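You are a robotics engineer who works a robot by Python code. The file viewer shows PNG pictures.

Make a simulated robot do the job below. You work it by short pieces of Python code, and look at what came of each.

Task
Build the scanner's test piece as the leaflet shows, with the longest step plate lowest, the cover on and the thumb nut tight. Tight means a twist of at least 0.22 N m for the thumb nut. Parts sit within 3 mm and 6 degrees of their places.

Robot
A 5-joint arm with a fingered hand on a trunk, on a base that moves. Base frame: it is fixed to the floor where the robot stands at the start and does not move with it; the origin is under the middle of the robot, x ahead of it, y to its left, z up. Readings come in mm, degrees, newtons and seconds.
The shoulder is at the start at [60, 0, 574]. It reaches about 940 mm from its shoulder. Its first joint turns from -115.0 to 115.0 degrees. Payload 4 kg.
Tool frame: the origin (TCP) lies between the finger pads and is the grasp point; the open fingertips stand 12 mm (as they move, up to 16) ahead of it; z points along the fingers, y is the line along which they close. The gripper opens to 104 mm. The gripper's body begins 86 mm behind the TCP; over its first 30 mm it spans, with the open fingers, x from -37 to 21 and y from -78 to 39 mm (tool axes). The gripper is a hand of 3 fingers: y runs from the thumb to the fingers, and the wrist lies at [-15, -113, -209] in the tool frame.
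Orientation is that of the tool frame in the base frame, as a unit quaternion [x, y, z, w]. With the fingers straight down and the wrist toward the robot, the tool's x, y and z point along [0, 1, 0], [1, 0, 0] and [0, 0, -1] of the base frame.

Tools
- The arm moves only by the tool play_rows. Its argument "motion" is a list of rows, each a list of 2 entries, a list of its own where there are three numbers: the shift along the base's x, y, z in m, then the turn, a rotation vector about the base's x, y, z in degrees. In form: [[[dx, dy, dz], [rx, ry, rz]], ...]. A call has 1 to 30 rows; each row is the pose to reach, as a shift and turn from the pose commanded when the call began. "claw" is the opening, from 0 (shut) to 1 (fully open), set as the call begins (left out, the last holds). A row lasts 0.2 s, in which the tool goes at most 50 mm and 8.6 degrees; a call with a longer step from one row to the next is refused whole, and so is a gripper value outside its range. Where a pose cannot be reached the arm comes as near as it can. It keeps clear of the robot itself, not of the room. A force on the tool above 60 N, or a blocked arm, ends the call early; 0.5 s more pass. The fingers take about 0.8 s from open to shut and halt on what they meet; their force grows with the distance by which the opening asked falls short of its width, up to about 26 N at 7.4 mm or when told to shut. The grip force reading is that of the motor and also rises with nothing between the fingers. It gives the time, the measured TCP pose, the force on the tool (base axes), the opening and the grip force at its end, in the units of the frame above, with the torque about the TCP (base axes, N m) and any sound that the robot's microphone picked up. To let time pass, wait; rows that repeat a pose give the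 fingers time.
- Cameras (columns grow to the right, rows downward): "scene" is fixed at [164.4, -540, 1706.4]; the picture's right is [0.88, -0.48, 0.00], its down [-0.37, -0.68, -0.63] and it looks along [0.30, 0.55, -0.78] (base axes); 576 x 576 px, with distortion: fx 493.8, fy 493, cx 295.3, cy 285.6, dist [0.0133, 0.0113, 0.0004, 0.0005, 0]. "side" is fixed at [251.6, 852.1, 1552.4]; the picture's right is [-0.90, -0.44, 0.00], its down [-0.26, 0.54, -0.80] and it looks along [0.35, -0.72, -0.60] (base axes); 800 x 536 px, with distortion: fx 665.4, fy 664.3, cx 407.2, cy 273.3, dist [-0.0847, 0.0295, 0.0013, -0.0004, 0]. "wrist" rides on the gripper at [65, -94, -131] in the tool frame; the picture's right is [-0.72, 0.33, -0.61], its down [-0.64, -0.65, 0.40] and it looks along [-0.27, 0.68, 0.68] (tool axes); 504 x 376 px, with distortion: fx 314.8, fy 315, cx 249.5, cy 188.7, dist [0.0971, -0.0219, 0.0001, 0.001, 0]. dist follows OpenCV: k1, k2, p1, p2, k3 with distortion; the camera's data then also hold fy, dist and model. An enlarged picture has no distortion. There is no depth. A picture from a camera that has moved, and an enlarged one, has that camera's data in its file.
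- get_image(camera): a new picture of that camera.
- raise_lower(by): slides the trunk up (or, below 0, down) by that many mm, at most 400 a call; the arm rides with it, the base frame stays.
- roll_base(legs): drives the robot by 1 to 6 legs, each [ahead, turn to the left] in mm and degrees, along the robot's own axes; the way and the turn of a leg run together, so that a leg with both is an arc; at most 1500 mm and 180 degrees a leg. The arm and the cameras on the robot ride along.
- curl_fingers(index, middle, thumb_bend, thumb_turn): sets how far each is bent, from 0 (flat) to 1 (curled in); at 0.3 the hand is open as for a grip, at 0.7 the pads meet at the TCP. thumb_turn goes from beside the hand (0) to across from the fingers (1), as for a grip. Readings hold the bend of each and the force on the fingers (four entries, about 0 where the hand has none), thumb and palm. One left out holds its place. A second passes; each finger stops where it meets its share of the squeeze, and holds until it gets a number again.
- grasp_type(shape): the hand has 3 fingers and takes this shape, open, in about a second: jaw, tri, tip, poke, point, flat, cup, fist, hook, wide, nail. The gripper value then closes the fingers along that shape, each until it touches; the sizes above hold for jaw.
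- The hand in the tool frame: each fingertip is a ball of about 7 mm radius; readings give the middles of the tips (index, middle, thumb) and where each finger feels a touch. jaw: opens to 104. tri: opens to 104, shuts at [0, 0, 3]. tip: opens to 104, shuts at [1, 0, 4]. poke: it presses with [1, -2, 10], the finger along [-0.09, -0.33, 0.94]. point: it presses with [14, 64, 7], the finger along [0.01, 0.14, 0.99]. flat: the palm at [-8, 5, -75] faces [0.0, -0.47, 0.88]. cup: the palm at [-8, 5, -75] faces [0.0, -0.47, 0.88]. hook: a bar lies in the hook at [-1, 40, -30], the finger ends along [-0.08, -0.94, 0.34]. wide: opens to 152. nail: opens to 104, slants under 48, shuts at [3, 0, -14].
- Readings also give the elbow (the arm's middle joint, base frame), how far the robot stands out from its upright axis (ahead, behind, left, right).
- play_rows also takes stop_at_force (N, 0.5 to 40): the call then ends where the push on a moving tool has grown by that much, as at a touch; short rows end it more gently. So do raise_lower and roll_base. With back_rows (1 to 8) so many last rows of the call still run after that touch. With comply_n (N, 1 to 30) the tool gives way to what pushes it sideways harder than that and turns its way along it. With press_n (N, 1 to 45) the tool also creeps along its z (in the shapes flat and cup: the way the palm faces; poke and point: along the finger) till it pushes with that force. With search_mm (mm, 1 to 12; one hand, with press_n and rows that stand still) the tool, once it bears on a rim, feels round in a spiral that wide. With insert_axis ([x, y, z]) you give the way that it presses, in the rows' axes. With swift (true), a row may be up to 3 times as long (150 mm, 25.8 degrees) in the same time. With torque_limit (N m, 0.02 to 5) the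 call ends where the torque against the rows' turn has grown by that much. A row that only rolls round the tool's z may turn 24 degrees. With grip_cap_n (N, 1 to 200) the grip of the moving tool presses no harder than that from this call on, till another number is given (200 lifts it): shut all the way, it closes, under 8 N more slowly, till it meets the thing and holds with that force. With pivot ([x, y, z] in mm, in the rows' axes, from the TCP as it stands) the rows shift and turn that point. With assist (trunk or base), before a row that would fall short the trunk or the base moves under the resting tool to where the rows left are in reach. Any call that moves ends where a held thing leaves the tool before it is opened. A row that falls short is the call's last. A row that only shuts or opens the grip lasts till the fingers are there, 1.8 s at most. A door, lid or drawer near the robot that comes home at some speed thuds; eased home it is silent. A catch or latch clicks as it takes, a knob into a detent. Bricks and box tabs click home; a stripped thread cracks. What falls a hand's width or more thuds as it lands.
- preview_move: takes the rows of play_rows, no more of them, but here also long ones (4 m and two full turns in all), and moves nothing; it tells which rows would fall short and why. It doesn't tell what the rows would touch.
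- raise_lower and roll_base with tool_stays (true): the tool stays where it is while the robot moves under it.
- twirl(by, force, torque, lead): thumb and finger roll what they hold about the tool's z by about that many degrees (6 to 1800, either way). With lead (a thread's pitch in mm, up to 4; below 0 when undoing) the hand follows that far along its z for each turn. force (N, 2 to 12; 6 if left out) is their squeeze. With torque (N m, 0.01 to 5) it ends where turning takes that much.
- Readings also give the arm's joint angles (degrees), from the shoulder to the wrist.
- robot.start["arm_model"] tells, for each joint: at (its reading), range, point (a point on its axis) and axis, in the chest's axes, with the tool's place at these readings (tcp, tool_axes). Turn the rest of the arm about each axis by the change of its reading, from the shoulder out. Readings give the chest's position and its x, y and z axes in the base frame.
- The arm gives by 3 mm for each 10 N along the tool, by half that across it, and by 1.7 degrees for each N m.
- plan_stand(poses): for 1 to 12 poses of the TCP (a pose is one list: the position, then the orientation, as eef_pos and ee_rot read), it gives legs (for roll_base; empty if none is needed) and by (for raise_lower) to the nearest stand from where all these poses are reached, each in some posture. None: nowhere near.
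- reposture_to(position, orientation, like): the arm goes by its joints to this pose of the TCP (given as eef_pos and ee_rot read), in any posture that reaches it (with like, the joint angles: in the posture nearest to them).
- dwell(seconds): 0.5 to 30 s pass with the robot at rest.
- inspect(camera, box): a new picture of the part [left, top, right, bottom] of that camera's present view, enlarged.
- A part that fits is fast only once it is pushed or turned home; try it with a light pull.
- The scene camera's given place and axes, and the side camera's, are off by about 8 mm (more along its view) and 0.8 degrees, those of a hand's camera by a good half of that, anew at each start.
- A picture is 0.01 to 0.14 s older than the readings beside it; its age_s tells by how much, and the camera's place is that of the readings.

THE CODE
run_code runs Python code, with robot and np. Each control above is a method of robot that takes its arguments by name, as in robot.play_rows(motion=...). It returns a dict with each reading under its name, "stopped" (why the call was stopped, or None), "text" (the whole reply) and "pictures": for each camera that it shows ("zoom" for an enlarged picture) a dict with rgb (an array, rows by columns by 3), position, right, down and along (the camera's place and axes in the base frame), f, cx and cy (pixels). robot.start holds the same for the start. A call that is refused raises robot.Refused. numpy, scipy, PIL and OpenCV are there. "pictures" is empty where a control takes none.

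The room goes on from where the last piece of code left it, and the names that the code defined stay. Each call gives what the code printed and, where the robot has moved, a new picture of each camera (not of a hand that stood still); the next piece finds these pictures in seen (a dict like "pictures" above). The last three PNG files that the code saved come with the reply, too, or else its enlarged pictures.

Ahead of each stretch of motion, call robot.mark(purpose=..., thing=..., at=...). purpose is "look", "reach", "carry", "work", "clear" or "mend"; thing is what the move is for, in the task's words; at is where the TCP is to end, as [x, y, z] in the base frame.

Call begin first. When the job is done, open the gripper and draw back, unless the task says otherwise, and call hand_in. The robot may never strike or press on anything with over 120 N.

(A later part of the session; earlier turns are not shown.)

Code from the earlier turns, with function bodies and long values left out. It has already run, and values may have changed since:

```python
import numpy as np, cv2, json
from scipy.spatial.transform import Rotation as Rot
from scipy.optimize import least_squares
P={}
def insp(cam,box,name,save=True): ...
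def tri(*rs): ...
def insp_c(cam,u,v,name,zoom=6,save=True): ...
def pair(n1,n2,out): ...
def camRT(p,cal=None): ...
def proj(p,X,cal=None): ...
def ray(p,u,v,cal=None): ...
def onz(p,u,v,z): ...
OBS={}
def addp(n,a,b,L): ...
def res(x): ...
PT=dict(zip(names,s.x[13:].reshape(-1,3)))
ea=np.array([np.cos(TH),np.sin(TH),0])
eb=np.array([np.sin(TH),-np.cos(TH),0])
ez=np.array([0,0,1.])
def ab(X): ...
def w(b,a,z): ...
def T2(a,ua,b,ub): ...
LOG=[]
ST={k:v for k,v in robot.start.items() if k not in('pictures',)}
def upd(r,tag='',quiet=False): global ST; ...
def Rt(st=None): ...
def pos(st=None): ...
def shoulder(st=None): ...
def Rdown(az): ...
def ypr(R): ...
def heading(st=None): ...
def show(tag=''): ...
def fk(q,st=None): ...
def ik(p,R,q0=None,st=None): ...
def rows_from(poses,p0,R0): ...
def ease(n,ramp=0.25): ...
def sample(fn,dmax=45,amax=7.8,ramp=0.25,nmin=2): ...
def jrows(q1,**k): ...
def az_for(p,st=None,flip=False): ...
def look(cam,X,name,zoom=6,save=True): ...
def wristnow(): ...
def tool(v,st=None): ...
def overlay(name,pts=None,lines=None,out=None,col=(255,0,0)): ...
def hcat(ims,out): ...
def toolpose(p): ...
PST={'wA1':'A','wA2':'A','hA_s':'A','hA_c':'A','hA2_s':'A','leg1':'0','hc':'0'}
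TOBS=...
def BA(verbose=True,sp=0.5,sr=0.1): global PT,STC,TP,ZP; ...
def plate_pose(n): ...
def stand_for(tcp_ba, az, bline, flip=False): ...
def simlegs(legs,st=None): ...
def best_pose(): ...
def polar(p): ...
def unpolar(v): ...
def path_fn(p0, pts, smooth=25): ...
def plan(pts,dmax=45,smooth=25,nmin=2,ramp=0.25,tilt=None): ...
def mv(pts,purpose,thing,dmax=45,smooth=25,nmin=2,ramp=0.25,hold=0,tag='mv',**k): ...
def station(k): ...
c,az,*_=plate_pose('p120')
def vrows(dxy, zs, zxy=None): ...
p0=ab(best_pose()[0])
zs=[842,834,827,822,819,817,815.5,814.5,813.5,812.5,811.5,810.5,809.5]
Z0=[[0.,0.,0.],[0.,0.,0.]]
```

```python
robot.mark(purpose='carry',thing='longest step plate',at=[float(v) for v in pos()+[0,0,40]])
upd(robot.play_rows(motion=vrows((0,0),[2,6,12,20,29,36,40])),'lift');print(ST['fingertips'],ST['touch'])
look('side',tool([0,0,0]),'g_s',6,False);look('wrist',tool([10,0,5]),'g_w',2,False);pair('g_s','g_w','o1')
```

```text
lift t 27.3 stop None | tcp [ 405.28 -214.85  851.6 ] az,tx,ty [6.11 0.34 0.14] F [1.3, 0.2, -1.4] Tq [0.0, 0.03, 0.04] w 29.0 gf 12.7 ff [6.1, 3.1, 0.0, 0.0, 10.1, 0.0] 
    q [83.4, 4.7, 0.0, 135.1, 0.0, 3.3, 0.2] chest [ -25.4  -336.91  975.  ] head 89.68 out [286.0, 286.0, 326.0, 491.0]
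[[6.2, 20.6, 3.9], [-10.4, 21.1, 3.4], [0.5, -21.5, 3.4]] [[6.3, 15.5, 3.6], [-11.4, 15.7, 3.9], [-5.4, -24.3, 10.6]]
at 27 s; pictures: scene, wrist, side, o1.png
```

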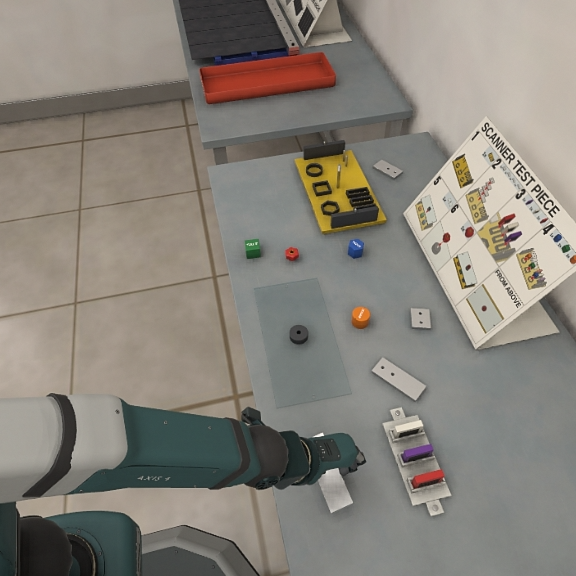

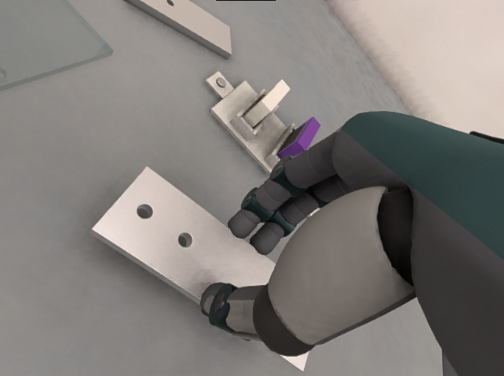

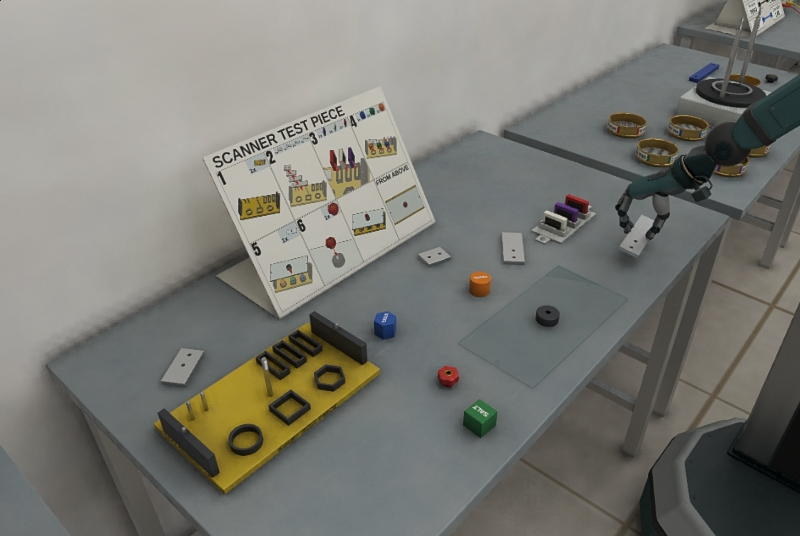

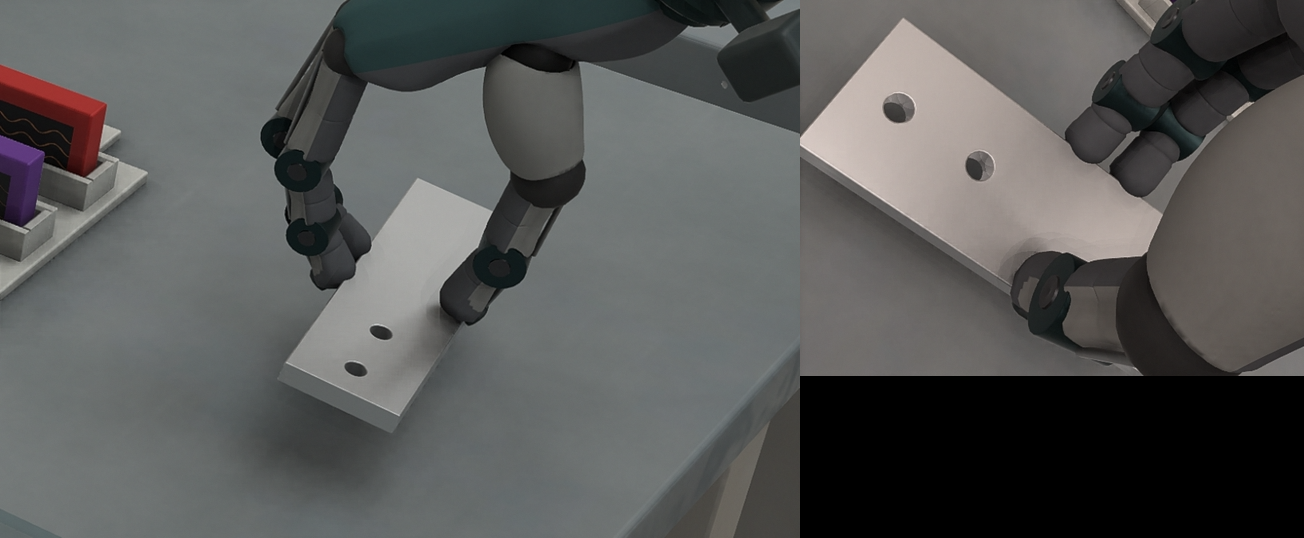

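```python
p0=ab(best_pose()[0])
robot.mark(purpose='mend',thing='longest step plate',at=[float(v) for v in w(p0[0],p0[1],816)])
zs=np.array([848,842,835,829,825,822,820,818.5,817,816,815,814])
upd(robot.play_rows(motion=vrows((0,0),zs-p0[2]),stop_at_force=3.0),'down');print(ST['fingertips'],ST['touch'])
look('side',tool([0,0,0]),'g_s',6,False);look('wrist',tool([10,0,5]),'g_w',2,False);pair('g_s','g_w','o1')
```

```text
down t 29.2 stop stopped in row 6: the held thing left the tool; the commanded pose is now the measured one | tcp [ 405.94 -213.84  827.8 ] az,tx,ty [6.11 0.34 0.14] F [-0.4, 0.6, 0.5] Tq [-0.02, 0.0, 0.01] w 11.3 gf 0.0 ff [0.0, 0.0, 0.0, 0.0, 0.1, 0.0] 
    q [83.4, 8.4, 0.0, 136.0, 0.0, -1.2, 0.2] chest [ -25.4  -336.91  975.  ] head 89.68 out [286.0, 286.0, 326.0, 485.0]
[[6.0, 13.8, 3.9], [-11.1, 11.0, 3.5], [0.5, -13.9, 2.4]] [[6.3, 15.5, 3.6], [-11.4, 15.7, 3.9], [-5.4, -24.3, 10.6]]
at 29 s; pictures: scene, wrist, side, o1.png
```

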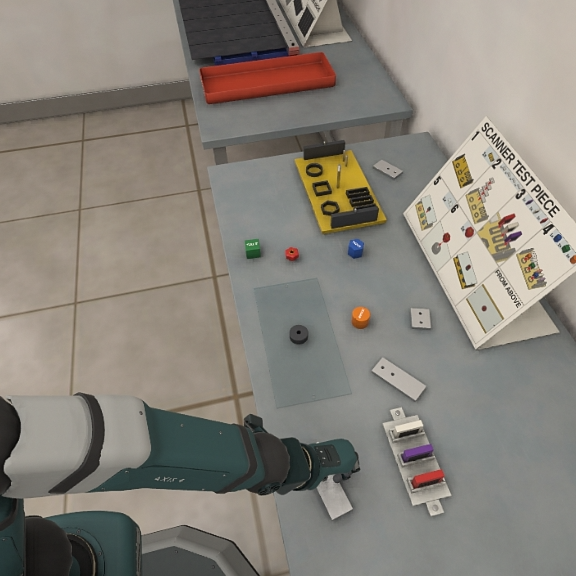

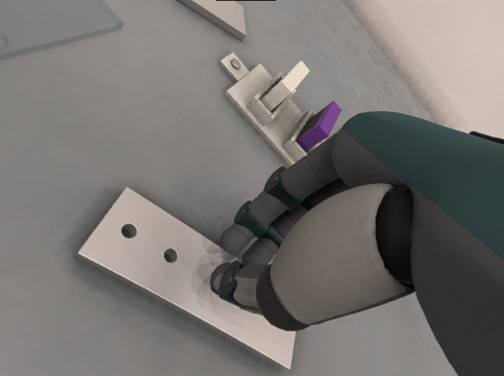

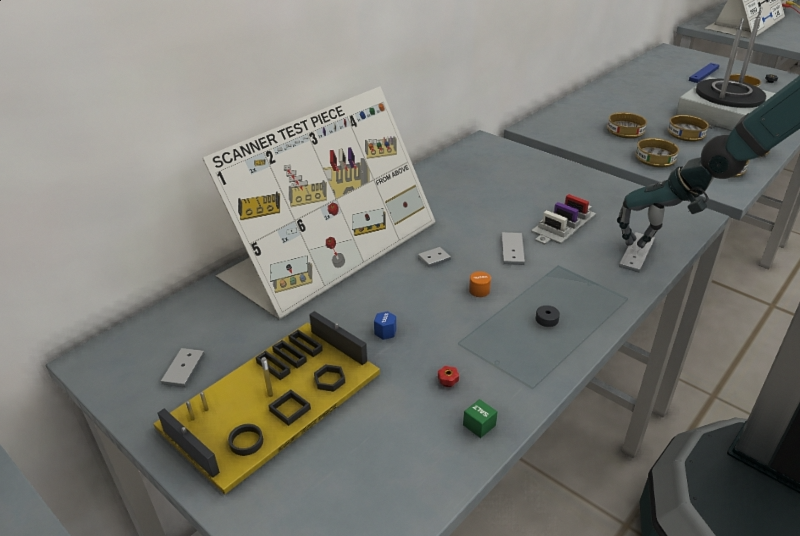

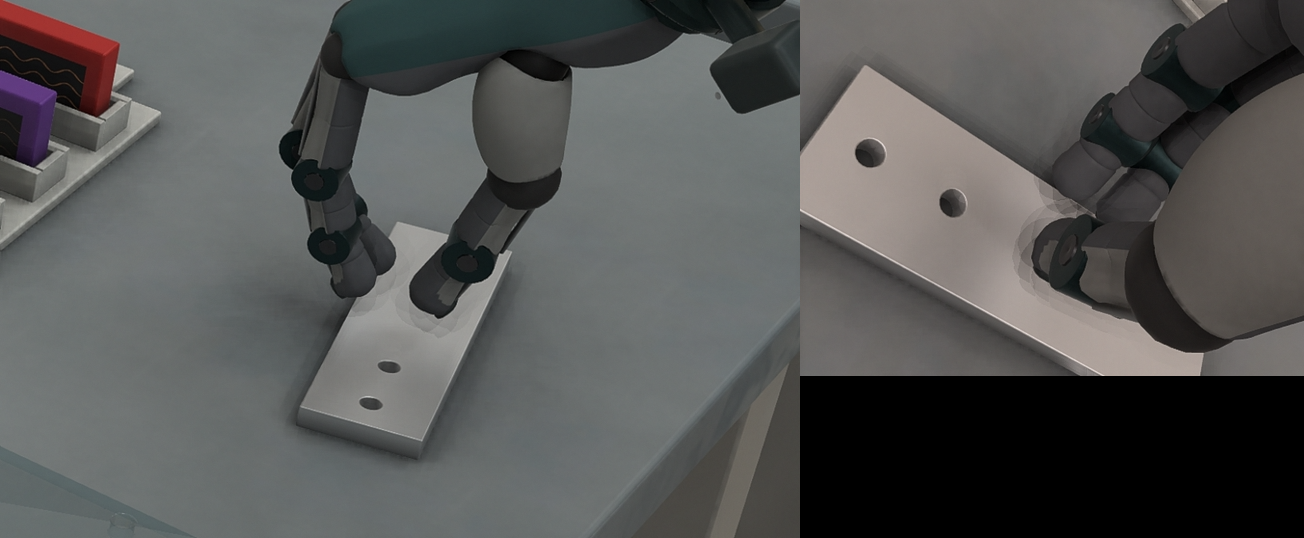

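```python
def upd(r,tag='',quiet=False):
    global ST
    ST=dict(ST);ST.pop('touch',None);ST.pop('mean force',None);ST.update({k:v for k,v in r.items() if k!='pictures'});LOG.append((tag,ST))
    if not quiet: show(tag)
    return r
robot.mark(purpose='mend',thing='longest step plate',at=[float(v) for v in pos()])
upd(robot.grasp_type(shape='nail'),'nail');print(ST['fingertips'],ST['bend'])
station('C')
look('side',tool([0,0,0]),'g_s',6,False);look('wrist',tool([20,-5,20]),'wC1',2,False);pair('g_s','wC1','o1');PST['wC1']='C'
```

```text
nail t 30.3 stop None | tcp [ 405.94 -213.84  827.8 ] az,tx,ty [6.11 0.34 0.14] F [-0.8, -0.6, 0.0] Tq [0.01, 0.02, 0.01] w 94.2 gf 0.0 ff [0.0, 0.1, 0.0, 0.1, 0.1, 0.0] 
    q [83.4, 8.4, 0.0, 136.0, 0.0, -1.2, 0.2] chest [ -25.5  -336.94  975.  ] head 89.68 out [286.0, 286.0, 326.0, 492.0]
[[1.4, 52.0, 4.6], [-9.1, -3.9, -45.7], [-0.4, -56.5, 3.6]] [0.34, 0.92, 0.35, 0.98]
station C [ 406.56 -214.72  827.98] [6.16 0.29 0.19]
at 31 s; pictures: scene, wrist, side, o1.png
```

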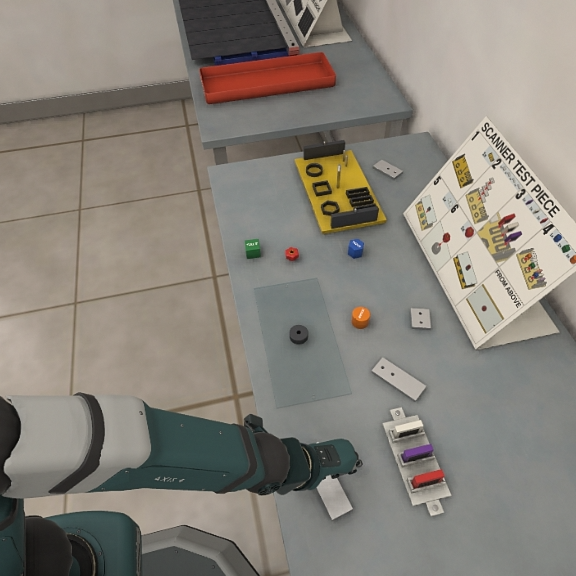

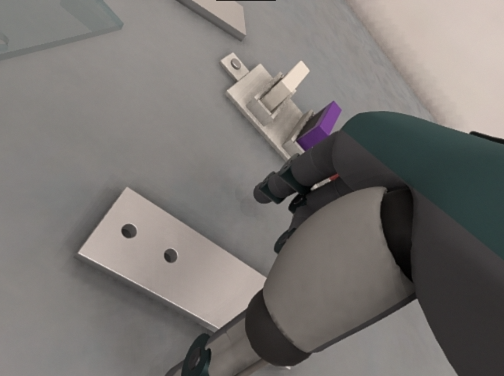

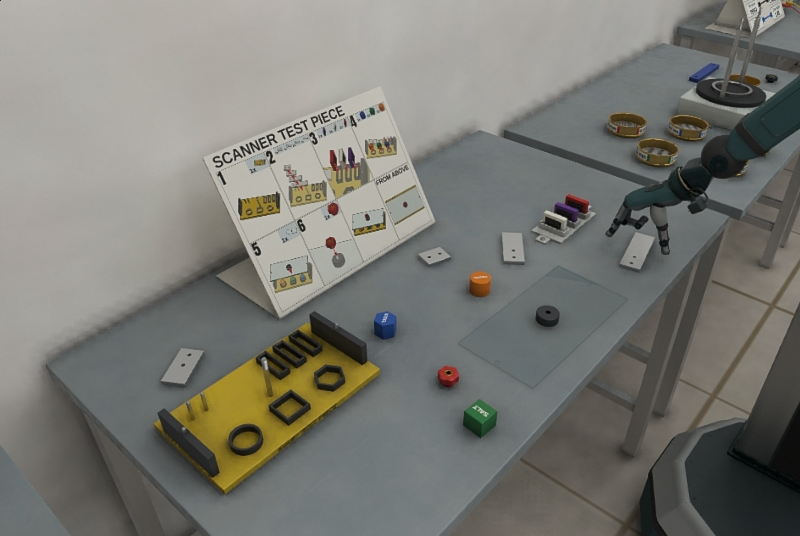

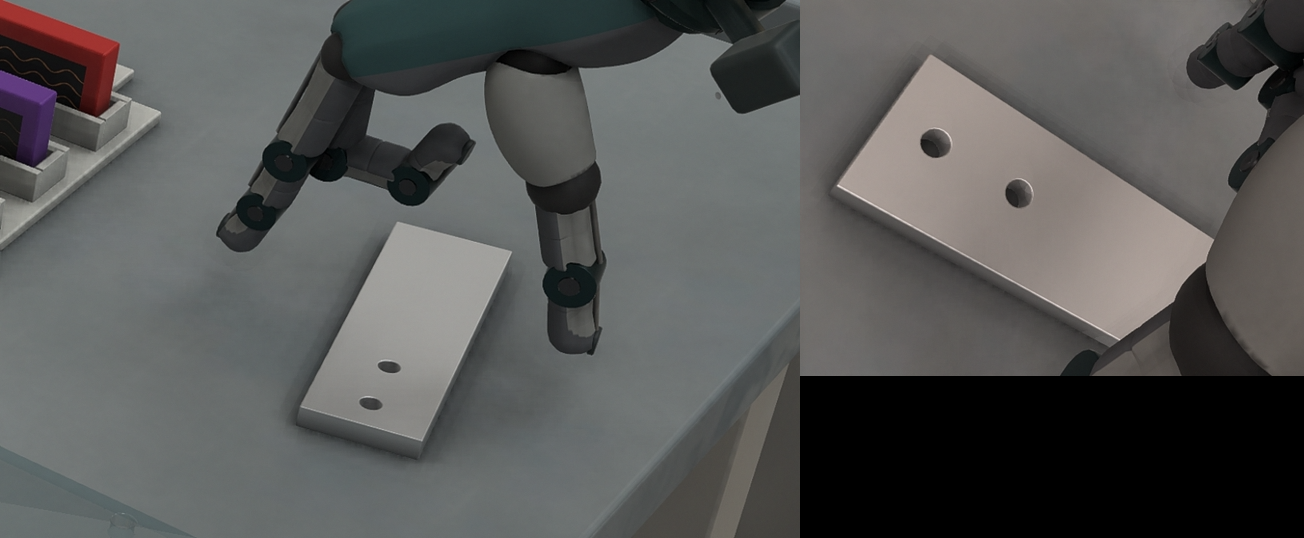

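```python
from scipy.ndimage import map_coordinates, gaussian_filter
def seg(a,b,step=1.5,m=1.5):
    a=np.array(a,float);b=np.array(b,float);L=np.linalg.norm(b-a);t=np.arange(m,L-m,step)[:,None]/L;return np.c_[a+(b-a)*t,np.tile((b-a)/L,(len(t),1))]
def circ(c,r,n=24,a0=0,a1=360):
    t=np.radians(np.linspace(a0,a1,n,endpoint=False));return np.c_[c[0]+r*np.cos(t),c[1]+r*np.sin(t),np.full(n,c[2]),-np.sin(t),np.cos(t),np.zeros(n)]
def poly(Vs,step=1.5,m=1.5): return np.concatenate([seg(a,b,step,m) for a,b in zip(Vs,Vs[1:]+Vs[:1])])
BT=np.array([eb,ea,ez]).T   # table axes (b,a,z) -> world
def poseT(x):   # b,a,z, yaw, tilt about local b, tilt about local a
    return BT@np.array(x[:3]), BT@Rot.from_euler('z',x[3],degrees=True).as_matrix()@Rot.from_rotvec(np.radians([x[4],x[5],0])).as_matrix()
def edgefit(items,x0,free=(0,1,2,3,4,5),radii=(14,8,5,3,3),out=None,prior=None,sig=1.0,thr=2.0):
    # items: list of (picture name, Nx6 model points+tangents)
    x=np.array(x0,float);free=list(free)
    G={n:gaussian_filter(P[n]['rgb'].astype(float),(sig,sig,0)) for n,_ in items}
    for rad in radii:
        t,R=poseT(x);M=[]
        for n,E in items:
            X=E[:,:3]@R.T+t;uv=proj(P[n],X);d=proj(P[n],X+0.2*E[:,3:]@R.T)-uv;d/=np.linalg.norm(d,axis=1)[:,None];nn=np.c_[-d[:,1],d[:,0]]
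            s=np.arange(-rad-1,rad+1.01,0.5);S=uv[:,None,:]+s[None,:,None]*nn[:,None,:];H,Wd=G[n].shape[:2]
            ok=(S[...,0].min(1)>1)&(S[...,0].max(1)<Wd-2)&(S[...,1].min(1)>1)&(S[...,1].max(1)<H-2)
            I=np.stack([map_coordinates(G[n][...,k],[S[...,1],S[...,0]],order=1,mode='nearest') for k in range(3)],-1)
            g=np.linalg.norm(I[:,2:]-I[:,:-2],axis=2);ss=s[1:-1];gw=g*np.exp(-0.5*(ss/(1.2*rad))**2)
            k=np.clip(gw.argmax(1),1,len(ss)-2);i=np.arange(len(k));a,b,c_=g[i,k-1],g[i,k],g[i,k+1]
            off=ss[k]+0.5*np.clip(0.5*(a-c_)/np.minimum(a-2*b+c_,-1e-6),-1,1);ok&=(b>thr)&(np.abs(off)<rad-0.4)
            M.append((n,E[ok,:3],(uv+off[:,None]*nn)[ok],nn[ok]))
        def f(v):
            y=x.copy();y[free]=v;t,R=poseT(y);r=[((proj(P[n],E@R.T+t)-q)*nn).sum(1) for n,E,q,nn in M if len(E)]
            if prior is not None: r.append(((y-np.array(x0))/np.array(prior))[free])
            return np.concatenate(r)
        s_=least_squares(f,x[free],loss='cauchy',f_scale=max(0.6,rad/5));x[free]=s_.x
    t,R=poseT(x)
    if out:
        ims=[]
        for n in dict.fromkeys(n for n,_ in items):
            im=P[n]['rgb'].copy()
            for m,E in items:
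                if m==n:
                    for u,v in proj(P[n],E[:,:3]@R.T+t): cv2.circle(im,(int(round(u*16)),int(round(v*16))),12,(255,0,0) if im[...,0].mean()<250 else (0,255,0),-1,cv2.LINE_AA,4)
            ims.append(im)
        hcat(ims,out)
    print('fit',np.round(x,2),'n',[len(m[1]) for m in M],'med',round(float(np.median(np.abs(s_.fun))),2),'inl',round(float(np.mean(np.abs(s_.fun)<1)),2))
    return x
def plate_model(L,gap=None):
    E=np.r_[poly([(-20,-L/2,0),(20,-L/2,0),(20,L/2,0),(-20,L/2,0)]),circ((0,L/2-13,0),4),circ((0,L/2-37,0),4)]
    if gap: E=E[~((np.abs(E[:,0])>19)&(E[:,1]>gap[0])&(E[:,1]<gap[1]))]
    return E
for n,L in(('g_s',[(370.5,403),(389,366.5),(301,407),(422,441),(398,222),(512,252)]),('wC1',[(136,143),(219,193),(131,54),(36,186)])):
    print(n,[ab(onz(P[n],*u,ZP)) for u in L])
C=np.array([ab(onz(P['g_s'],*u,ZP)) for u in [(301,407),(422,441),(398,222),(512,252)]]);d=C[0]+C[1]-C[2]-C[3]
x0=np.r_[C.mean(0),np.degrees(np.arctan2(-d[0],d[1])),0,0];print(x0)
E=plate_model(128)
xs=edgefit([('g_s',E)],x0,free=(0,1,3),out='o1');xw=edgefit([('wC1',E[E[:,1]>-10])],x0,free=(0,1,2,3),out='o2')
```

```text
g_s [array([ 387.53, -167.44,  807.24]), array([ 392.43, -190.94,  807.24]), array([ 403.72, -150.41,  807.24]), array([ 365.25, -158.65,  807.24]), array([ 430.21, -275.56,  807.24]), array([ 391.66, -283.55,  807.24])]
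wC1 [array([ 388.02, -165.6 ,  807.24]), array([ 393.01, -189.04,  807.24]), array([ 404.72, -148.98,  807.24]), array([ 365.76, -157.09,  807.24])]
[ 397.71 -217.04  807.24   11.95    0.      0.  ]
fit [ 398.08 -217.18  807.24   11.97    0.      0.  ] n [266] med 0.24 inl 0.89
fit [ 398.96 -215.34  806.15   11.94    0.      0.  ] n [170] med 0.12 inl 0.75
at 31 s; pictures: o1.png, o2.png
```

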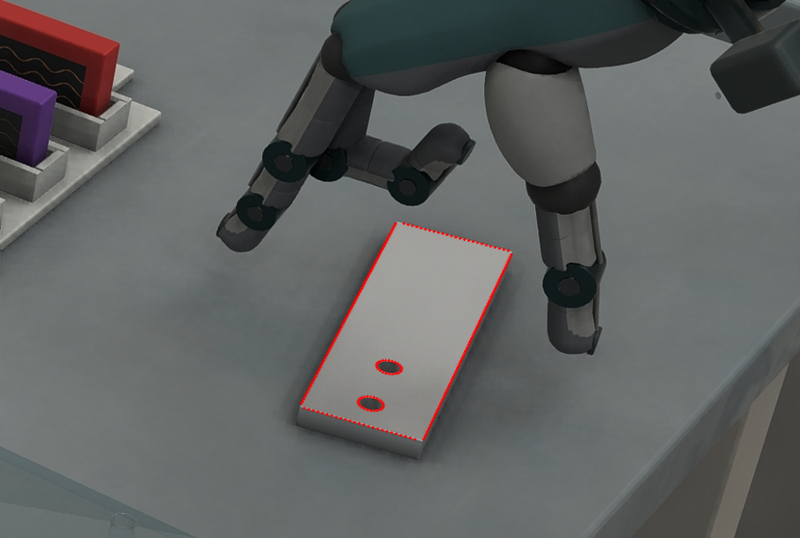

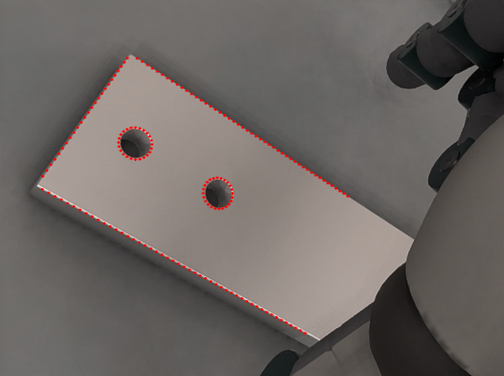

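```python
def drive_to(at,purpose,thing,tcp=None,turn=True):
    cur=ab(ST['chest position']);h=heading()
    L=(at-cur[1])/np.sin(np.radians(h))
    robot.mark(purpose=purpose,thing=thing,at=[float(v) for v in (pos()+L*np.array(ST['chest axes'][0]) if tcp is None else w(*tcp))])
    return upd(robot.roll_base(legs=[[float(L),float(90-h) if (turn and abs(L)>150) else 0.0]]),'drive')
c=np.array([398.3,-217.0]);at,r=stand_for(c,11.96,ab(shoulder())[0]);print(at,r)
drive_to(at,'mend','longest step plate')
mv([(c[0]+0.7,c[1]+1,824)],'mend','longest step plate',dmax=15,claw=0.46,hold=1);print(ST['fingertips'],ST['bend'])
look('side',tool([0,0,0]),'g_s',6,False);look('wrist',tool([5,0,5]),'g_w',2,False);pair('g_s','g_w','o1')
```

```text
-382.09466092283486 436.0474568793221
drive t 32.0 stop None | tcp [ 405.63 -260.11  826.7 ] az,tx,ty [6.11 0.34 0.14] F [-0.9, 0.2, 0.4] Tq [0.0, 0.02, 0.02] w 95.1 gf 0.1 ff [0.0, 0.0, 0.0, 0.1, 0.0, 0.0] 
    q [83.4, 8.4, 0.0, 136.0, 0.0, -1.2, 0.2] chest [ -26.76 -382.73  974.3 ] head 89.68 out [286.0, 286.0, 326.0, 494.0]
mv t 33.6 stop None | tcp [ 397.93 -216.    825.2 ] az,tx,ty [11.95  0.16 -0.  ] F [0.0, -0.1, 0.7] Tq [0.02, -0.01, 0.0] w 48.7 gf 0.1 ff [0.0, 0.0, 0.0, 0.0, 0.0, 0.0] 
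    q [77.6, 9.0, 0.0, 135.7, 0.0, -1.5, 0.0] chest [ -26.8  -382.22  974.3 ] head 89.68 out [286.0, 286.0, 326.0, 492.0]
[[1.5, 31.9, -13.0], [-9.5, -3.7, -46.7], [1.0, -32.1, -14.3]] [0.59, 0.93, 0.38, 1.0]
at 34 s; pictures: scene, wrist, side, o1.png
```

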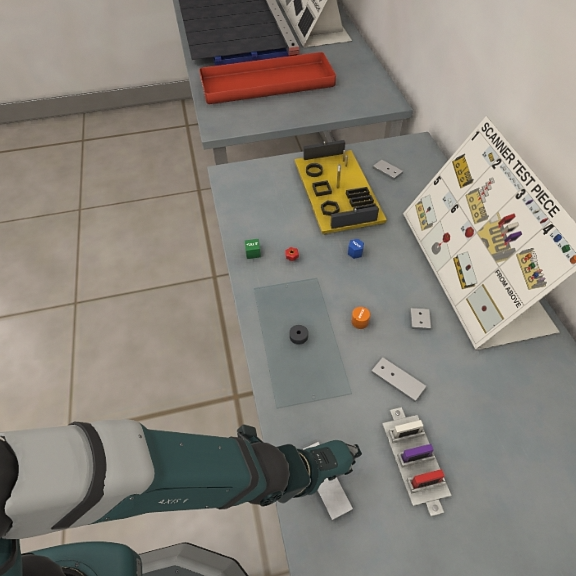

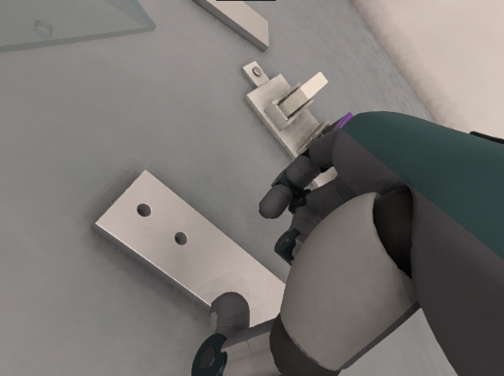

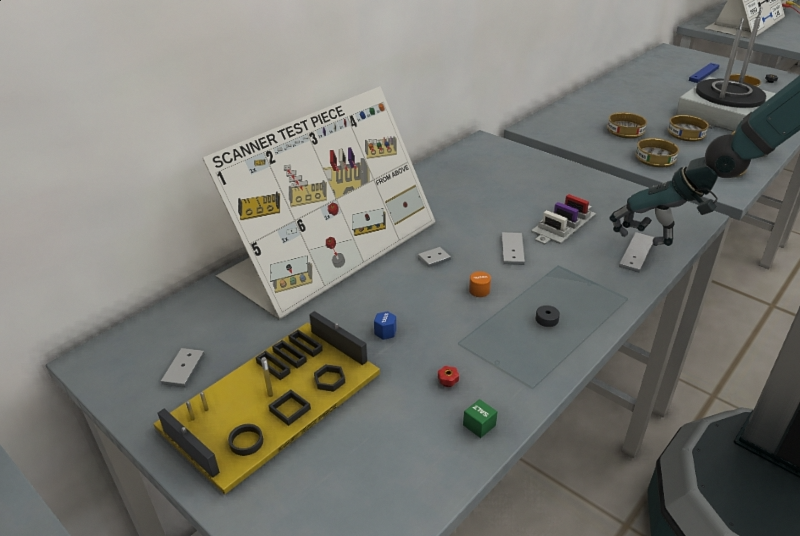

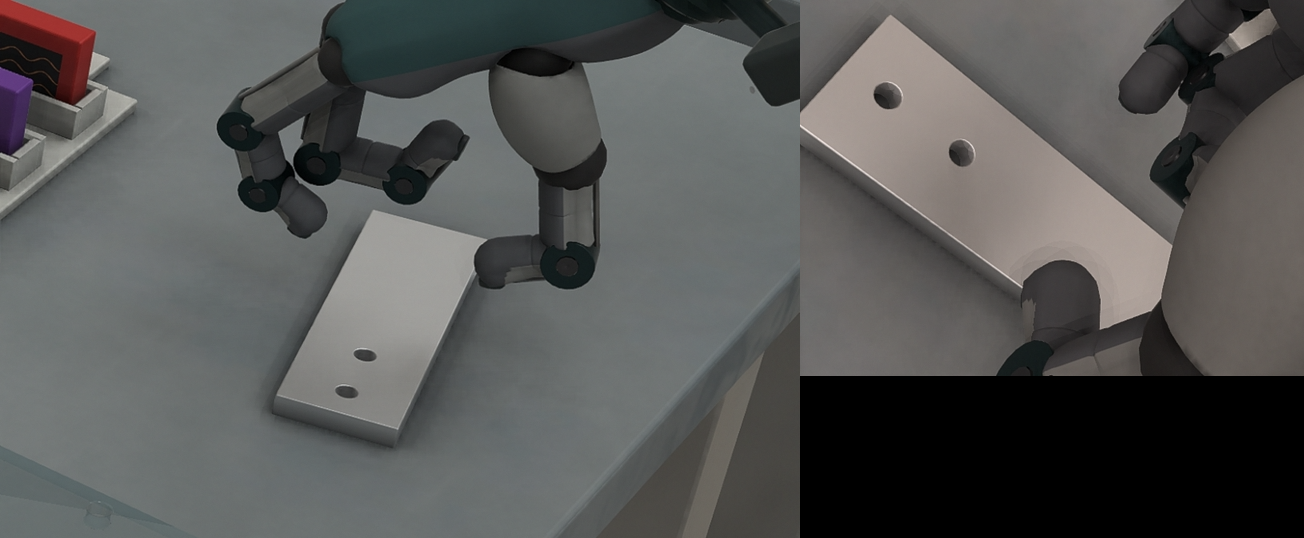

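```python
def in_tool(x,name):
    tp,tR=toolpose(P[name]);t,R=poseT(x);Q=tR.T@R
    # returns the part's origin in tool axes, and its yaw / tilts against the level, aligned pose
    D=Rot.from_matrix((tR@np.array([[0,1,0],[1,0,0],[0,0,-1.]])).T@R).as_rotvec()
    return tR.T@(t-tp),np.degrees(D)
E=plate_model(128);xw=edgefit([('g_w',E[E[:,1]>5])],xs,free=(0,1,2,3));o,d=in_tool(xw,'g_w');print(o,d)
def tool2ba(dx,dy):
    v=ab(Rt()@np.array([dx,dy,0.]));return v[:2]
p0=ab(best_pose()[0]);print(p0)
dxy=tool2ba(o[0]-1.3,o[1]);print(dxy)
zs=np.array([820,814,808,804,801.5,800,799,798,797,796,795,794,793,792])
robot.mark(purpose='reach',thing='longest step plate',at=[float(v) for v in w(p0[0]+dxy[0],p0[1]+dxy[1],796)])
upd(robot.play_rows(motion=vrows(dxy,zs-p0[2],2),stop_at_force=3.0),'down');print(ST['fingertips'],ST.get('touch'))
look('side',tool([0,0,-10]),'g_s',6,False);look('wrist',tool([5,0,-5]),'g_w',2,False);pair('g_s','g_w','o1')
```

```text
fit [ 398.71 -215.48  806.96   11.94    0.      0.  ] n [146] med 0.11 inl 0.68
[ 0.85 -0.53 19.26] [-0.13 -0.13 -0.18]
[ 398.69 -216.12  825.71]
[-0.43 -0.55]
down t 36.7 stop stopped in row 12: the force on the tool changed by as much as was asked; the commanded pose now lies on the row's line, as far along as the tool got | tcp [ 398.87 -217.19  794.8 ] az,tx,ty [11.95  0.16 -0.  ] F [0.2, -0.6, 1.4] Tq [0.01, -0.04, 0.01] w 48.5 gf 0.1 ff [0.6, 0.0, 0.0, 0.0, 0.0, 0.0] 
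    q [77.7, 13.9, 0.0, 136.6, 0.0, -7.3, 0.0] chest [ -26.8  -382.22  974.2 ] head 89.68 out [286.0, 286.0, 326.0, 492.0]
[[0.3, 30.7, -14.5], [-9.5, -3.7, -46.7], [1.0, -32.1, -14.3]] [[3.7, 28.2, -5.5], None, None]
at 37 s; pictures: scene, wrist, side, o1.png
```

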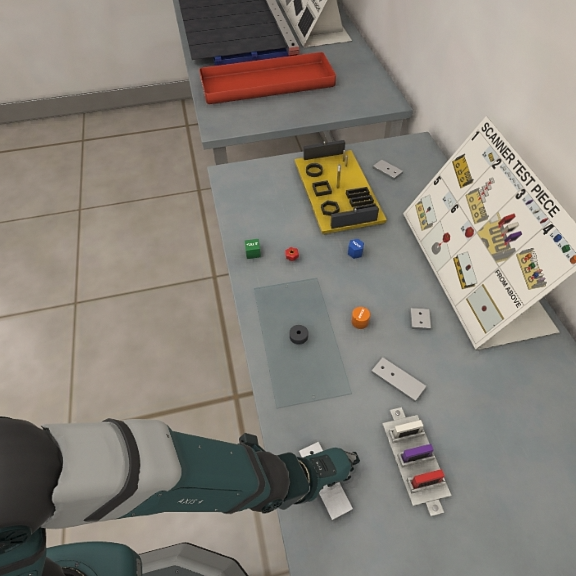

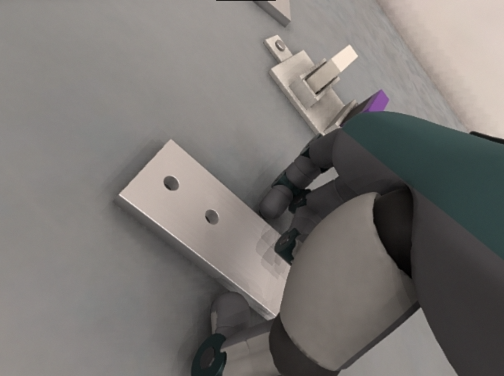

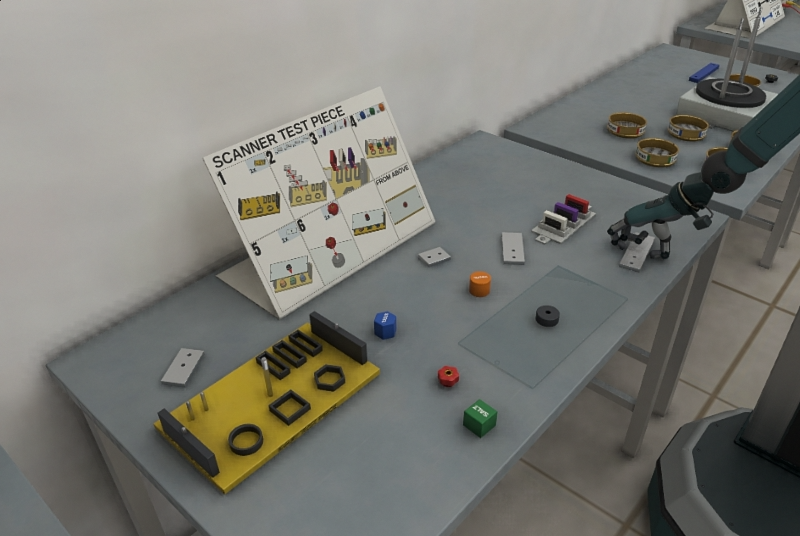

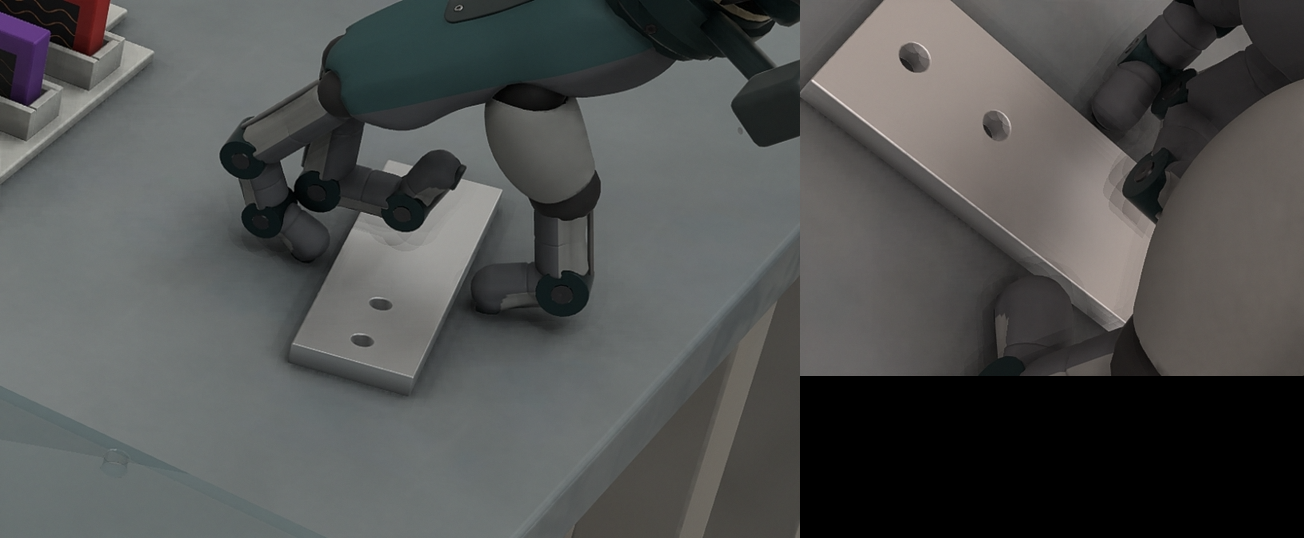

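```python
robot.mark(purpose='reach',thing='longest step plate',at=[float(v) for v in pos()])
upd(robot.play_rows(motion=[Z0]*3,press_n=3),'press');print(ST['fingertips'],ST.get('touch'))
upd(robot.play_rows(motion=[Z0]*3,claw=0.0,grip_cap_n=5,press_n=3),'close');print(ST['text'])
look('side',tool([0,0,-10]),'g_s',6,False);look('wrist',tool([5,0,-5]),'g_w',2,False);pair('g_s','g_w','o1')
```

```text
press t 37.7 stop None | tcp [ 398.53 -217.08  794.6 ] az,tx,ty [11.95  0.16 -0.  ] F [0.0, -0.6, 2.5] Tq [-0.04, 0.0, -0.02] w 48.3 gf 0.1 ff [1.1, 0.1, 0.0, 0.1, 1.4, 0.0] 
    q [77.7, 13.9, 0.0, 136.6, 0.0, -7.3, 0.0] chest [ -26.89 -382.25  974.3 ] head 89.69 out [286.0, 286.0, 326.0, 491.0]
[[0.3, 30.7, -14.5], [-9.5, -3.7, -46.7], [1.0, -32.1, -14.3]] [[3.6, 28.3, -4.9], None, [-3.3, -26.4, -6.1]]
close t 38.8 stop None | tcp [ 398.99 -217.26  792.1 ] az,tx,ty [11.95  0.16 -0.  ] F [-0.3, 0.2, 1.1] Tq [0.04, -0.02, 0.01] w 36.4 gf 5.3 ff [4.1, 0.0, 0.0, 0.0, 3.0, 0.0] 
    q [77.7, 14.1, 0.0, 136.7, 0.0, -7.6, 0.0] chest [ -26.77 -382.32  974.2 ] head 89.68 out [286.0, 286.0, 326.0, 488.0]
time: 38.8
eef_pos: [329.0, -313.3, 792.1]
ee_rot: [0.726, 0.688, -0.001, -0.001]
force: [-0.3, 0.2, 1.1]
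mean force: [0.18, -0.14, 2.46]
wrist_torque: [0.04, -0.02, 0.01]
width: 36.4
gripper_force: 5.3
shape: nail
bend: [0.68, 0.94, 0.45, 1.0]
finger forces: [4.1, 0.0, 0.0, 0.0, 3.0, 0.0]
fingertips: [[1.9, 24.7, -14.6], [-9.2, -4.7, -49.6], [1.3, -26.7, -15.1]]
touch: [[2.8, 19.9, -11.8], -, [1.0, -21.3, -15.3]]
joint angles: [77.7, 14.1, 0.0, 136.7, 0.0, -7.6, 0.0]
elbow: [12.7, -308.8, 1295.2]
joints allow a turn about the tool's z of: [0.0, 0.0]
trunk travel left (down, up): [-487.0, 503.0]
robot x, y, heading: [-125.7, -362.7, 74.7]
stands out: [286.0, 286.0, 326.0, 488.0]
chest position: [-125.0, -362.3, 974.2]
chest axes: [[0.2647, 0.9643, 0.0001], [-0.9643, 0.2647, 0.0], [0.0, -0.0001, 1.0]]
at 39 s; pictures: scene, wrist, side, o1.png
```

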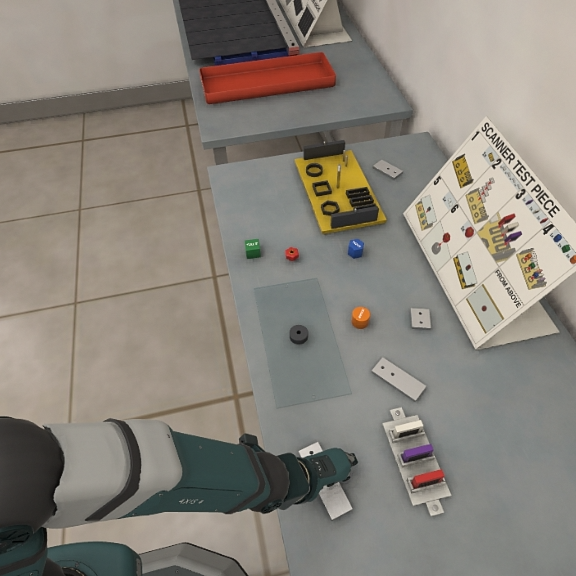

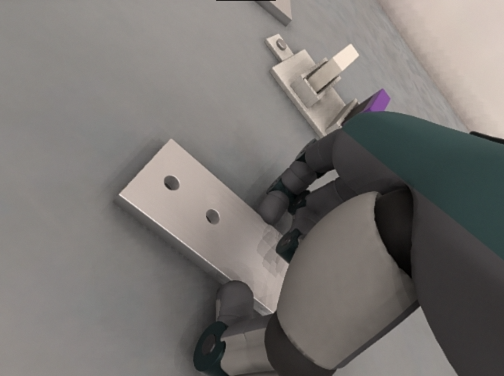

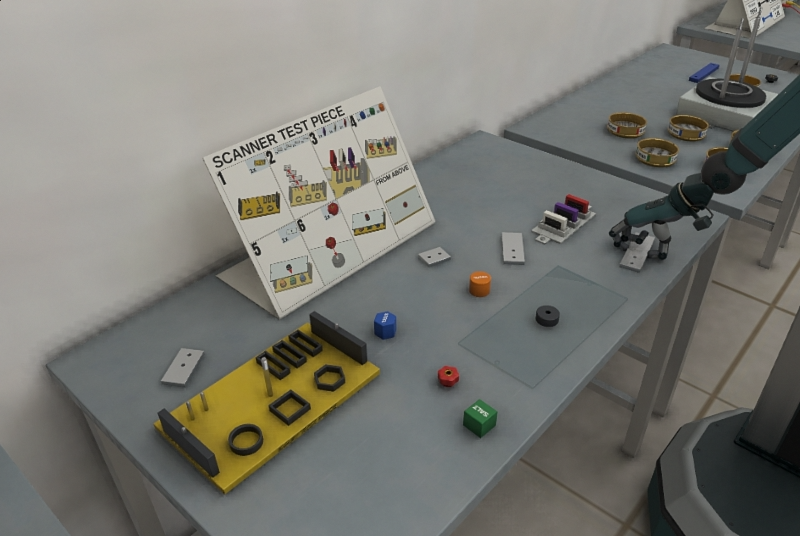

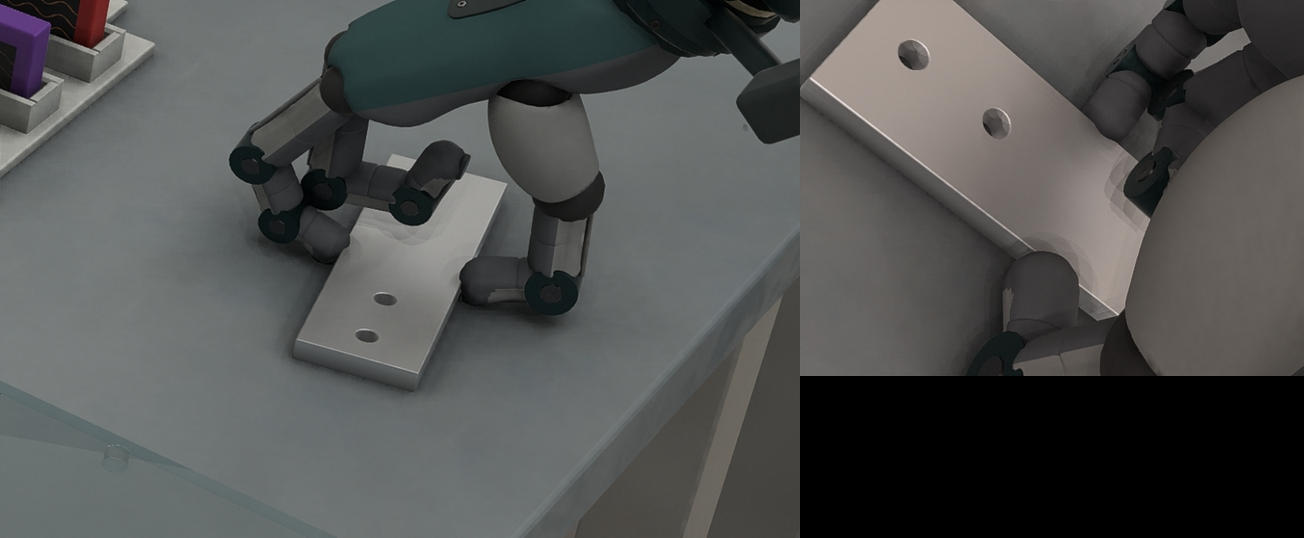

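```python
robot.mark(purpose='carry',thing='longest step plate',at=[float(v) for v in pos()+[0,0,16]])
upd(robot.play_rows(motion=vrows((0,0),[3,9,16,16])),'lift');print(ST['fingertips'],ST.get('touch'),ST.get('mean force'))
look('side',tool([0,0,-10]),'g_s',6,False);look('wrist',tool([5,0,-5]),'g_w',2,False);look('scene',tool([0,0,-10]),'g_c',6,False)
def pred_held(o,d=(0,0,0),name='g_w'):
    tp,tR=toolpose(P[name]);t=tp+tR@np.array(o,float);R=tR@np.array([[0,1,0],[1,0,0],[0,0,-1.]])@Rot.from_rotvec(np.radians(d)).as_matrix()
    Q=BT.T@R;yaw=np.degrees(np.arctan2(Q[1,0],Q[0,0]));rv=np.degrees(Rot.from_matrix(Rot.from_euler('z',-yaw,degrees=True).as_matrix()@Q).as_rotvec())
    return np.r_[ab(t),yaw,rv[:2]]
E=plate_model(128,(-15,15));x0=pred_held([1.3,-0.5,-14])
xw=edgefit([('g_w',E[E[:,1]>5])],x0,out='o2');print(in_tool(xw,'g_w'))
xf=edgefit([('g_s',E),('g_c',E[np.abs(E[:,1])>35])],x0,out='o1')
```

```text
lift t 39.8 stop None | tcp [ 397.15 -216.2   808.4 ] az,tx,ty [11.95  0.16 -0.  ] F [0.7, 0.5, -1.0] Tq [0.02, 0.0, 0.01] w 34.7 gf 5.4 ff [4.3, 0.1, 0.0, 0.0, 4.1, 0.1] 
    q [77.7, 11.5, 0.0, 136.5, 0.0, -4.7, 0.0] chest [ -26.8  -382.22  974.2 ] head 89.68 out [286.0, 286.0, 326.0, 487.0]
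[[1.1, 24.1, -13.0], [-9.6, -3.7, -56.8], [2.0, -25.5, -14.4]] [[1.6, 20.3, -12.5], None, [1.7, -20.4, -12.9]] None
fit [ 399.19 -214.6   820.17   10.97    0.71   -0.74] n [107] med 0.11 inl 0.74
(array([  1.74,   0.3 , -10.86]), array([ 0.65, -0.93, -1.22]))
fit [ 396.59 -216.49  821.63   11.04    0.84    1.07] n [206, 136] med 0.22 inl 0.84
at 40 s; pictures: scene, wrist, side, o2.png, o1.png
```

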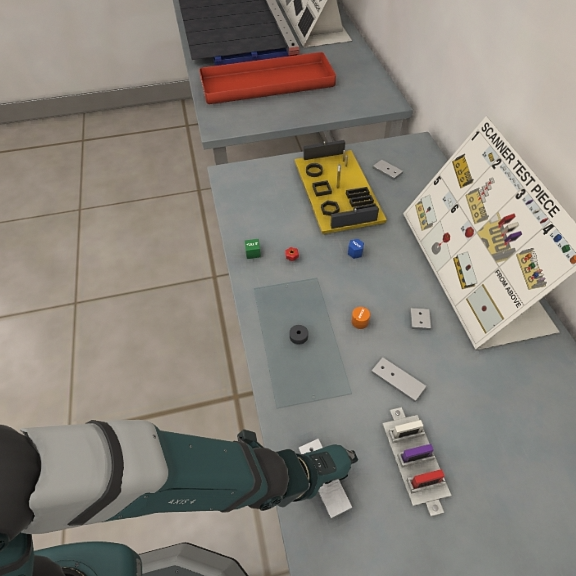

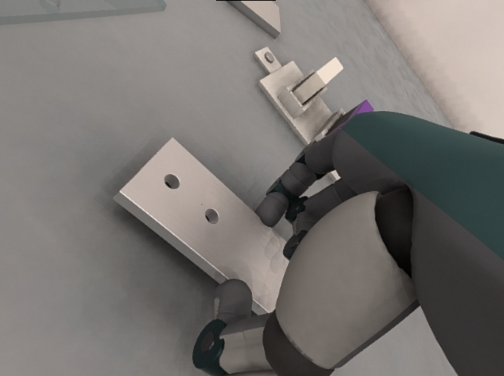

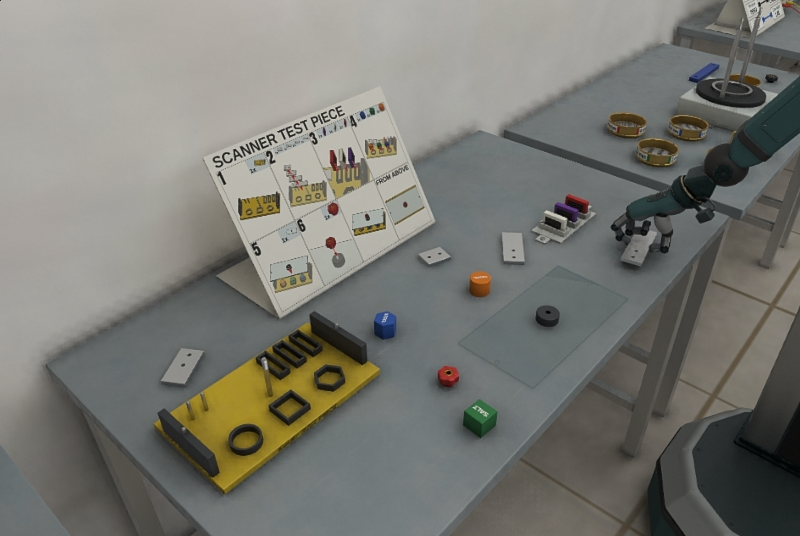

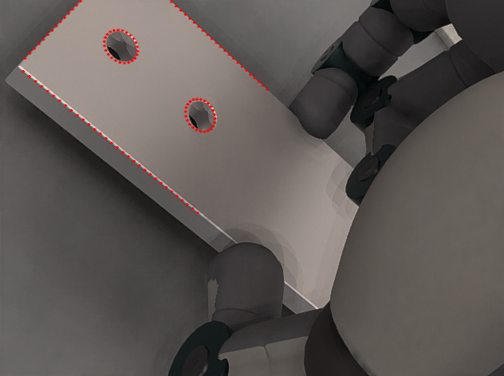

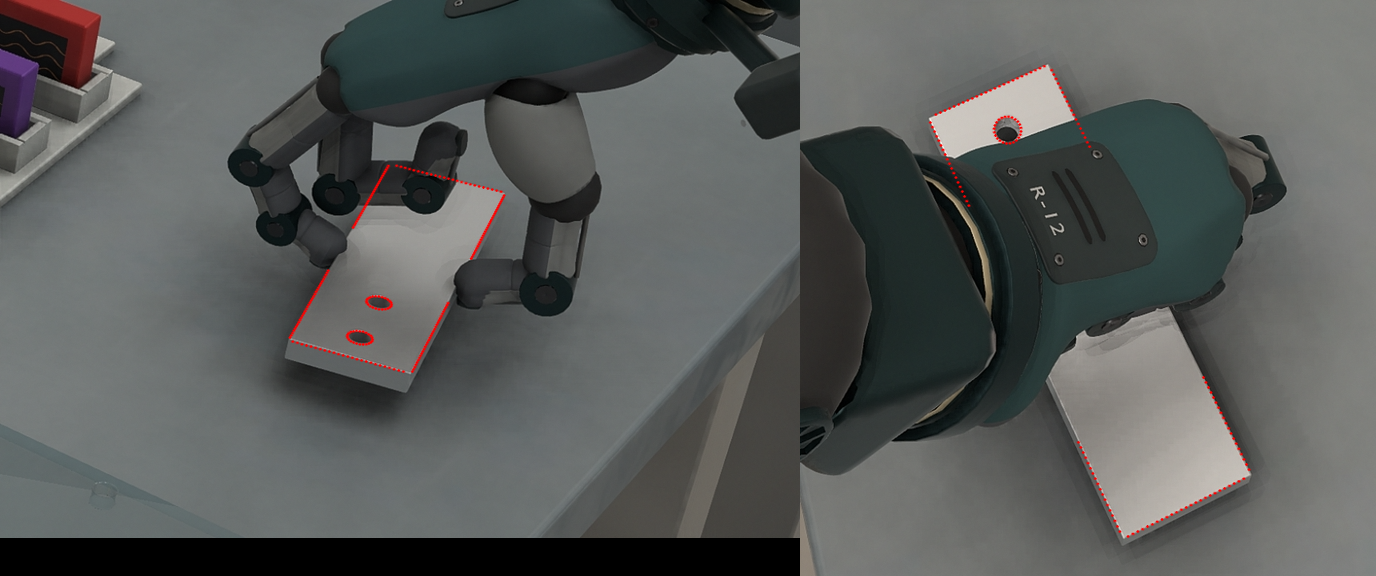

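```python
upd(robot.dwell(seconds=2),'dwell');print(ST['fingertips'],ST.get('touch'),ST.get('mean force'))
look('side',tool([0,0,-10]),'g_s',6,False);look('wrist',tool([5,0,-5]),'g_w',2,False);look('scene',tool([0,0,-10]),'g_c',6,False)
xf=edgefit([('g_s',E),('g_c',E[np.abs(E[:,1])>35])],xf)
# hole size
for r_ in (3.4,3.6,3.75,3.9):
    Eh=np.r_[circ((0,51,0),r_),circ((0,27,0),r_)];print(r_,end=' ');edgefit([('wC1',Eh)],[398.96,-215.34,806.15,11.94,0,0],free=(0,1,3),radii=(4,3))
```

```text
dwell t 41.8 stop None | tcp [ 397.44 -216.13  808.1 ] az,tx,ty [11.95  0.16 -0.  ] F [0.3, 0.0, -1.5] Tq [0.01, -0.02, 0.02] w 34.7 gf 4.7 ff [4.3, 0.1, 0.0, 0.1, 4.0, 0.0] 
    q [77.7, 11.5, 0.0, 136.4, 0.0, -4.7, 0.0] chest [ -26.7 -382.2  974.3] head 89.68 out [286.0, 286.0, 326.0, 487.0]
[[1.1, 24.1, -13.0], [-9.6, -3.7, -56.8], [2.0, -25.5, -14.4]] [[2.3, 20.1, -12.2], None, [2.2, -20.8, -13.0]] [0.17, -0.31, -1.14]
fit [ 396.9  -216.4   821.3    11.03    0.87    1.17] n [210, 135] med 0.21 inl 0.84
3.4 fit [ 399.2  -215.35  806.15   12.34    0.      0.  ] n [48] med 0.76 inl 0.62
3.6 fit [ 398.89 -215.46  806.15   11.82    0.      0.  ] n [48] med 0.19 inl 1.0
3.75 fit [ 398.76 -215.51  806.15   11.61    0.      0.  ] n [48] med 0.51 inl 0.94
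3.9 fit [ 399.34 -215.54  806.15   12.09    0.      0.  ] n [48] med 1.05 inl 0.48
at 42 s; pictures: scene, wrist, side, 142_zoom.png, 144_zoom.png, 145_zoom.png
```

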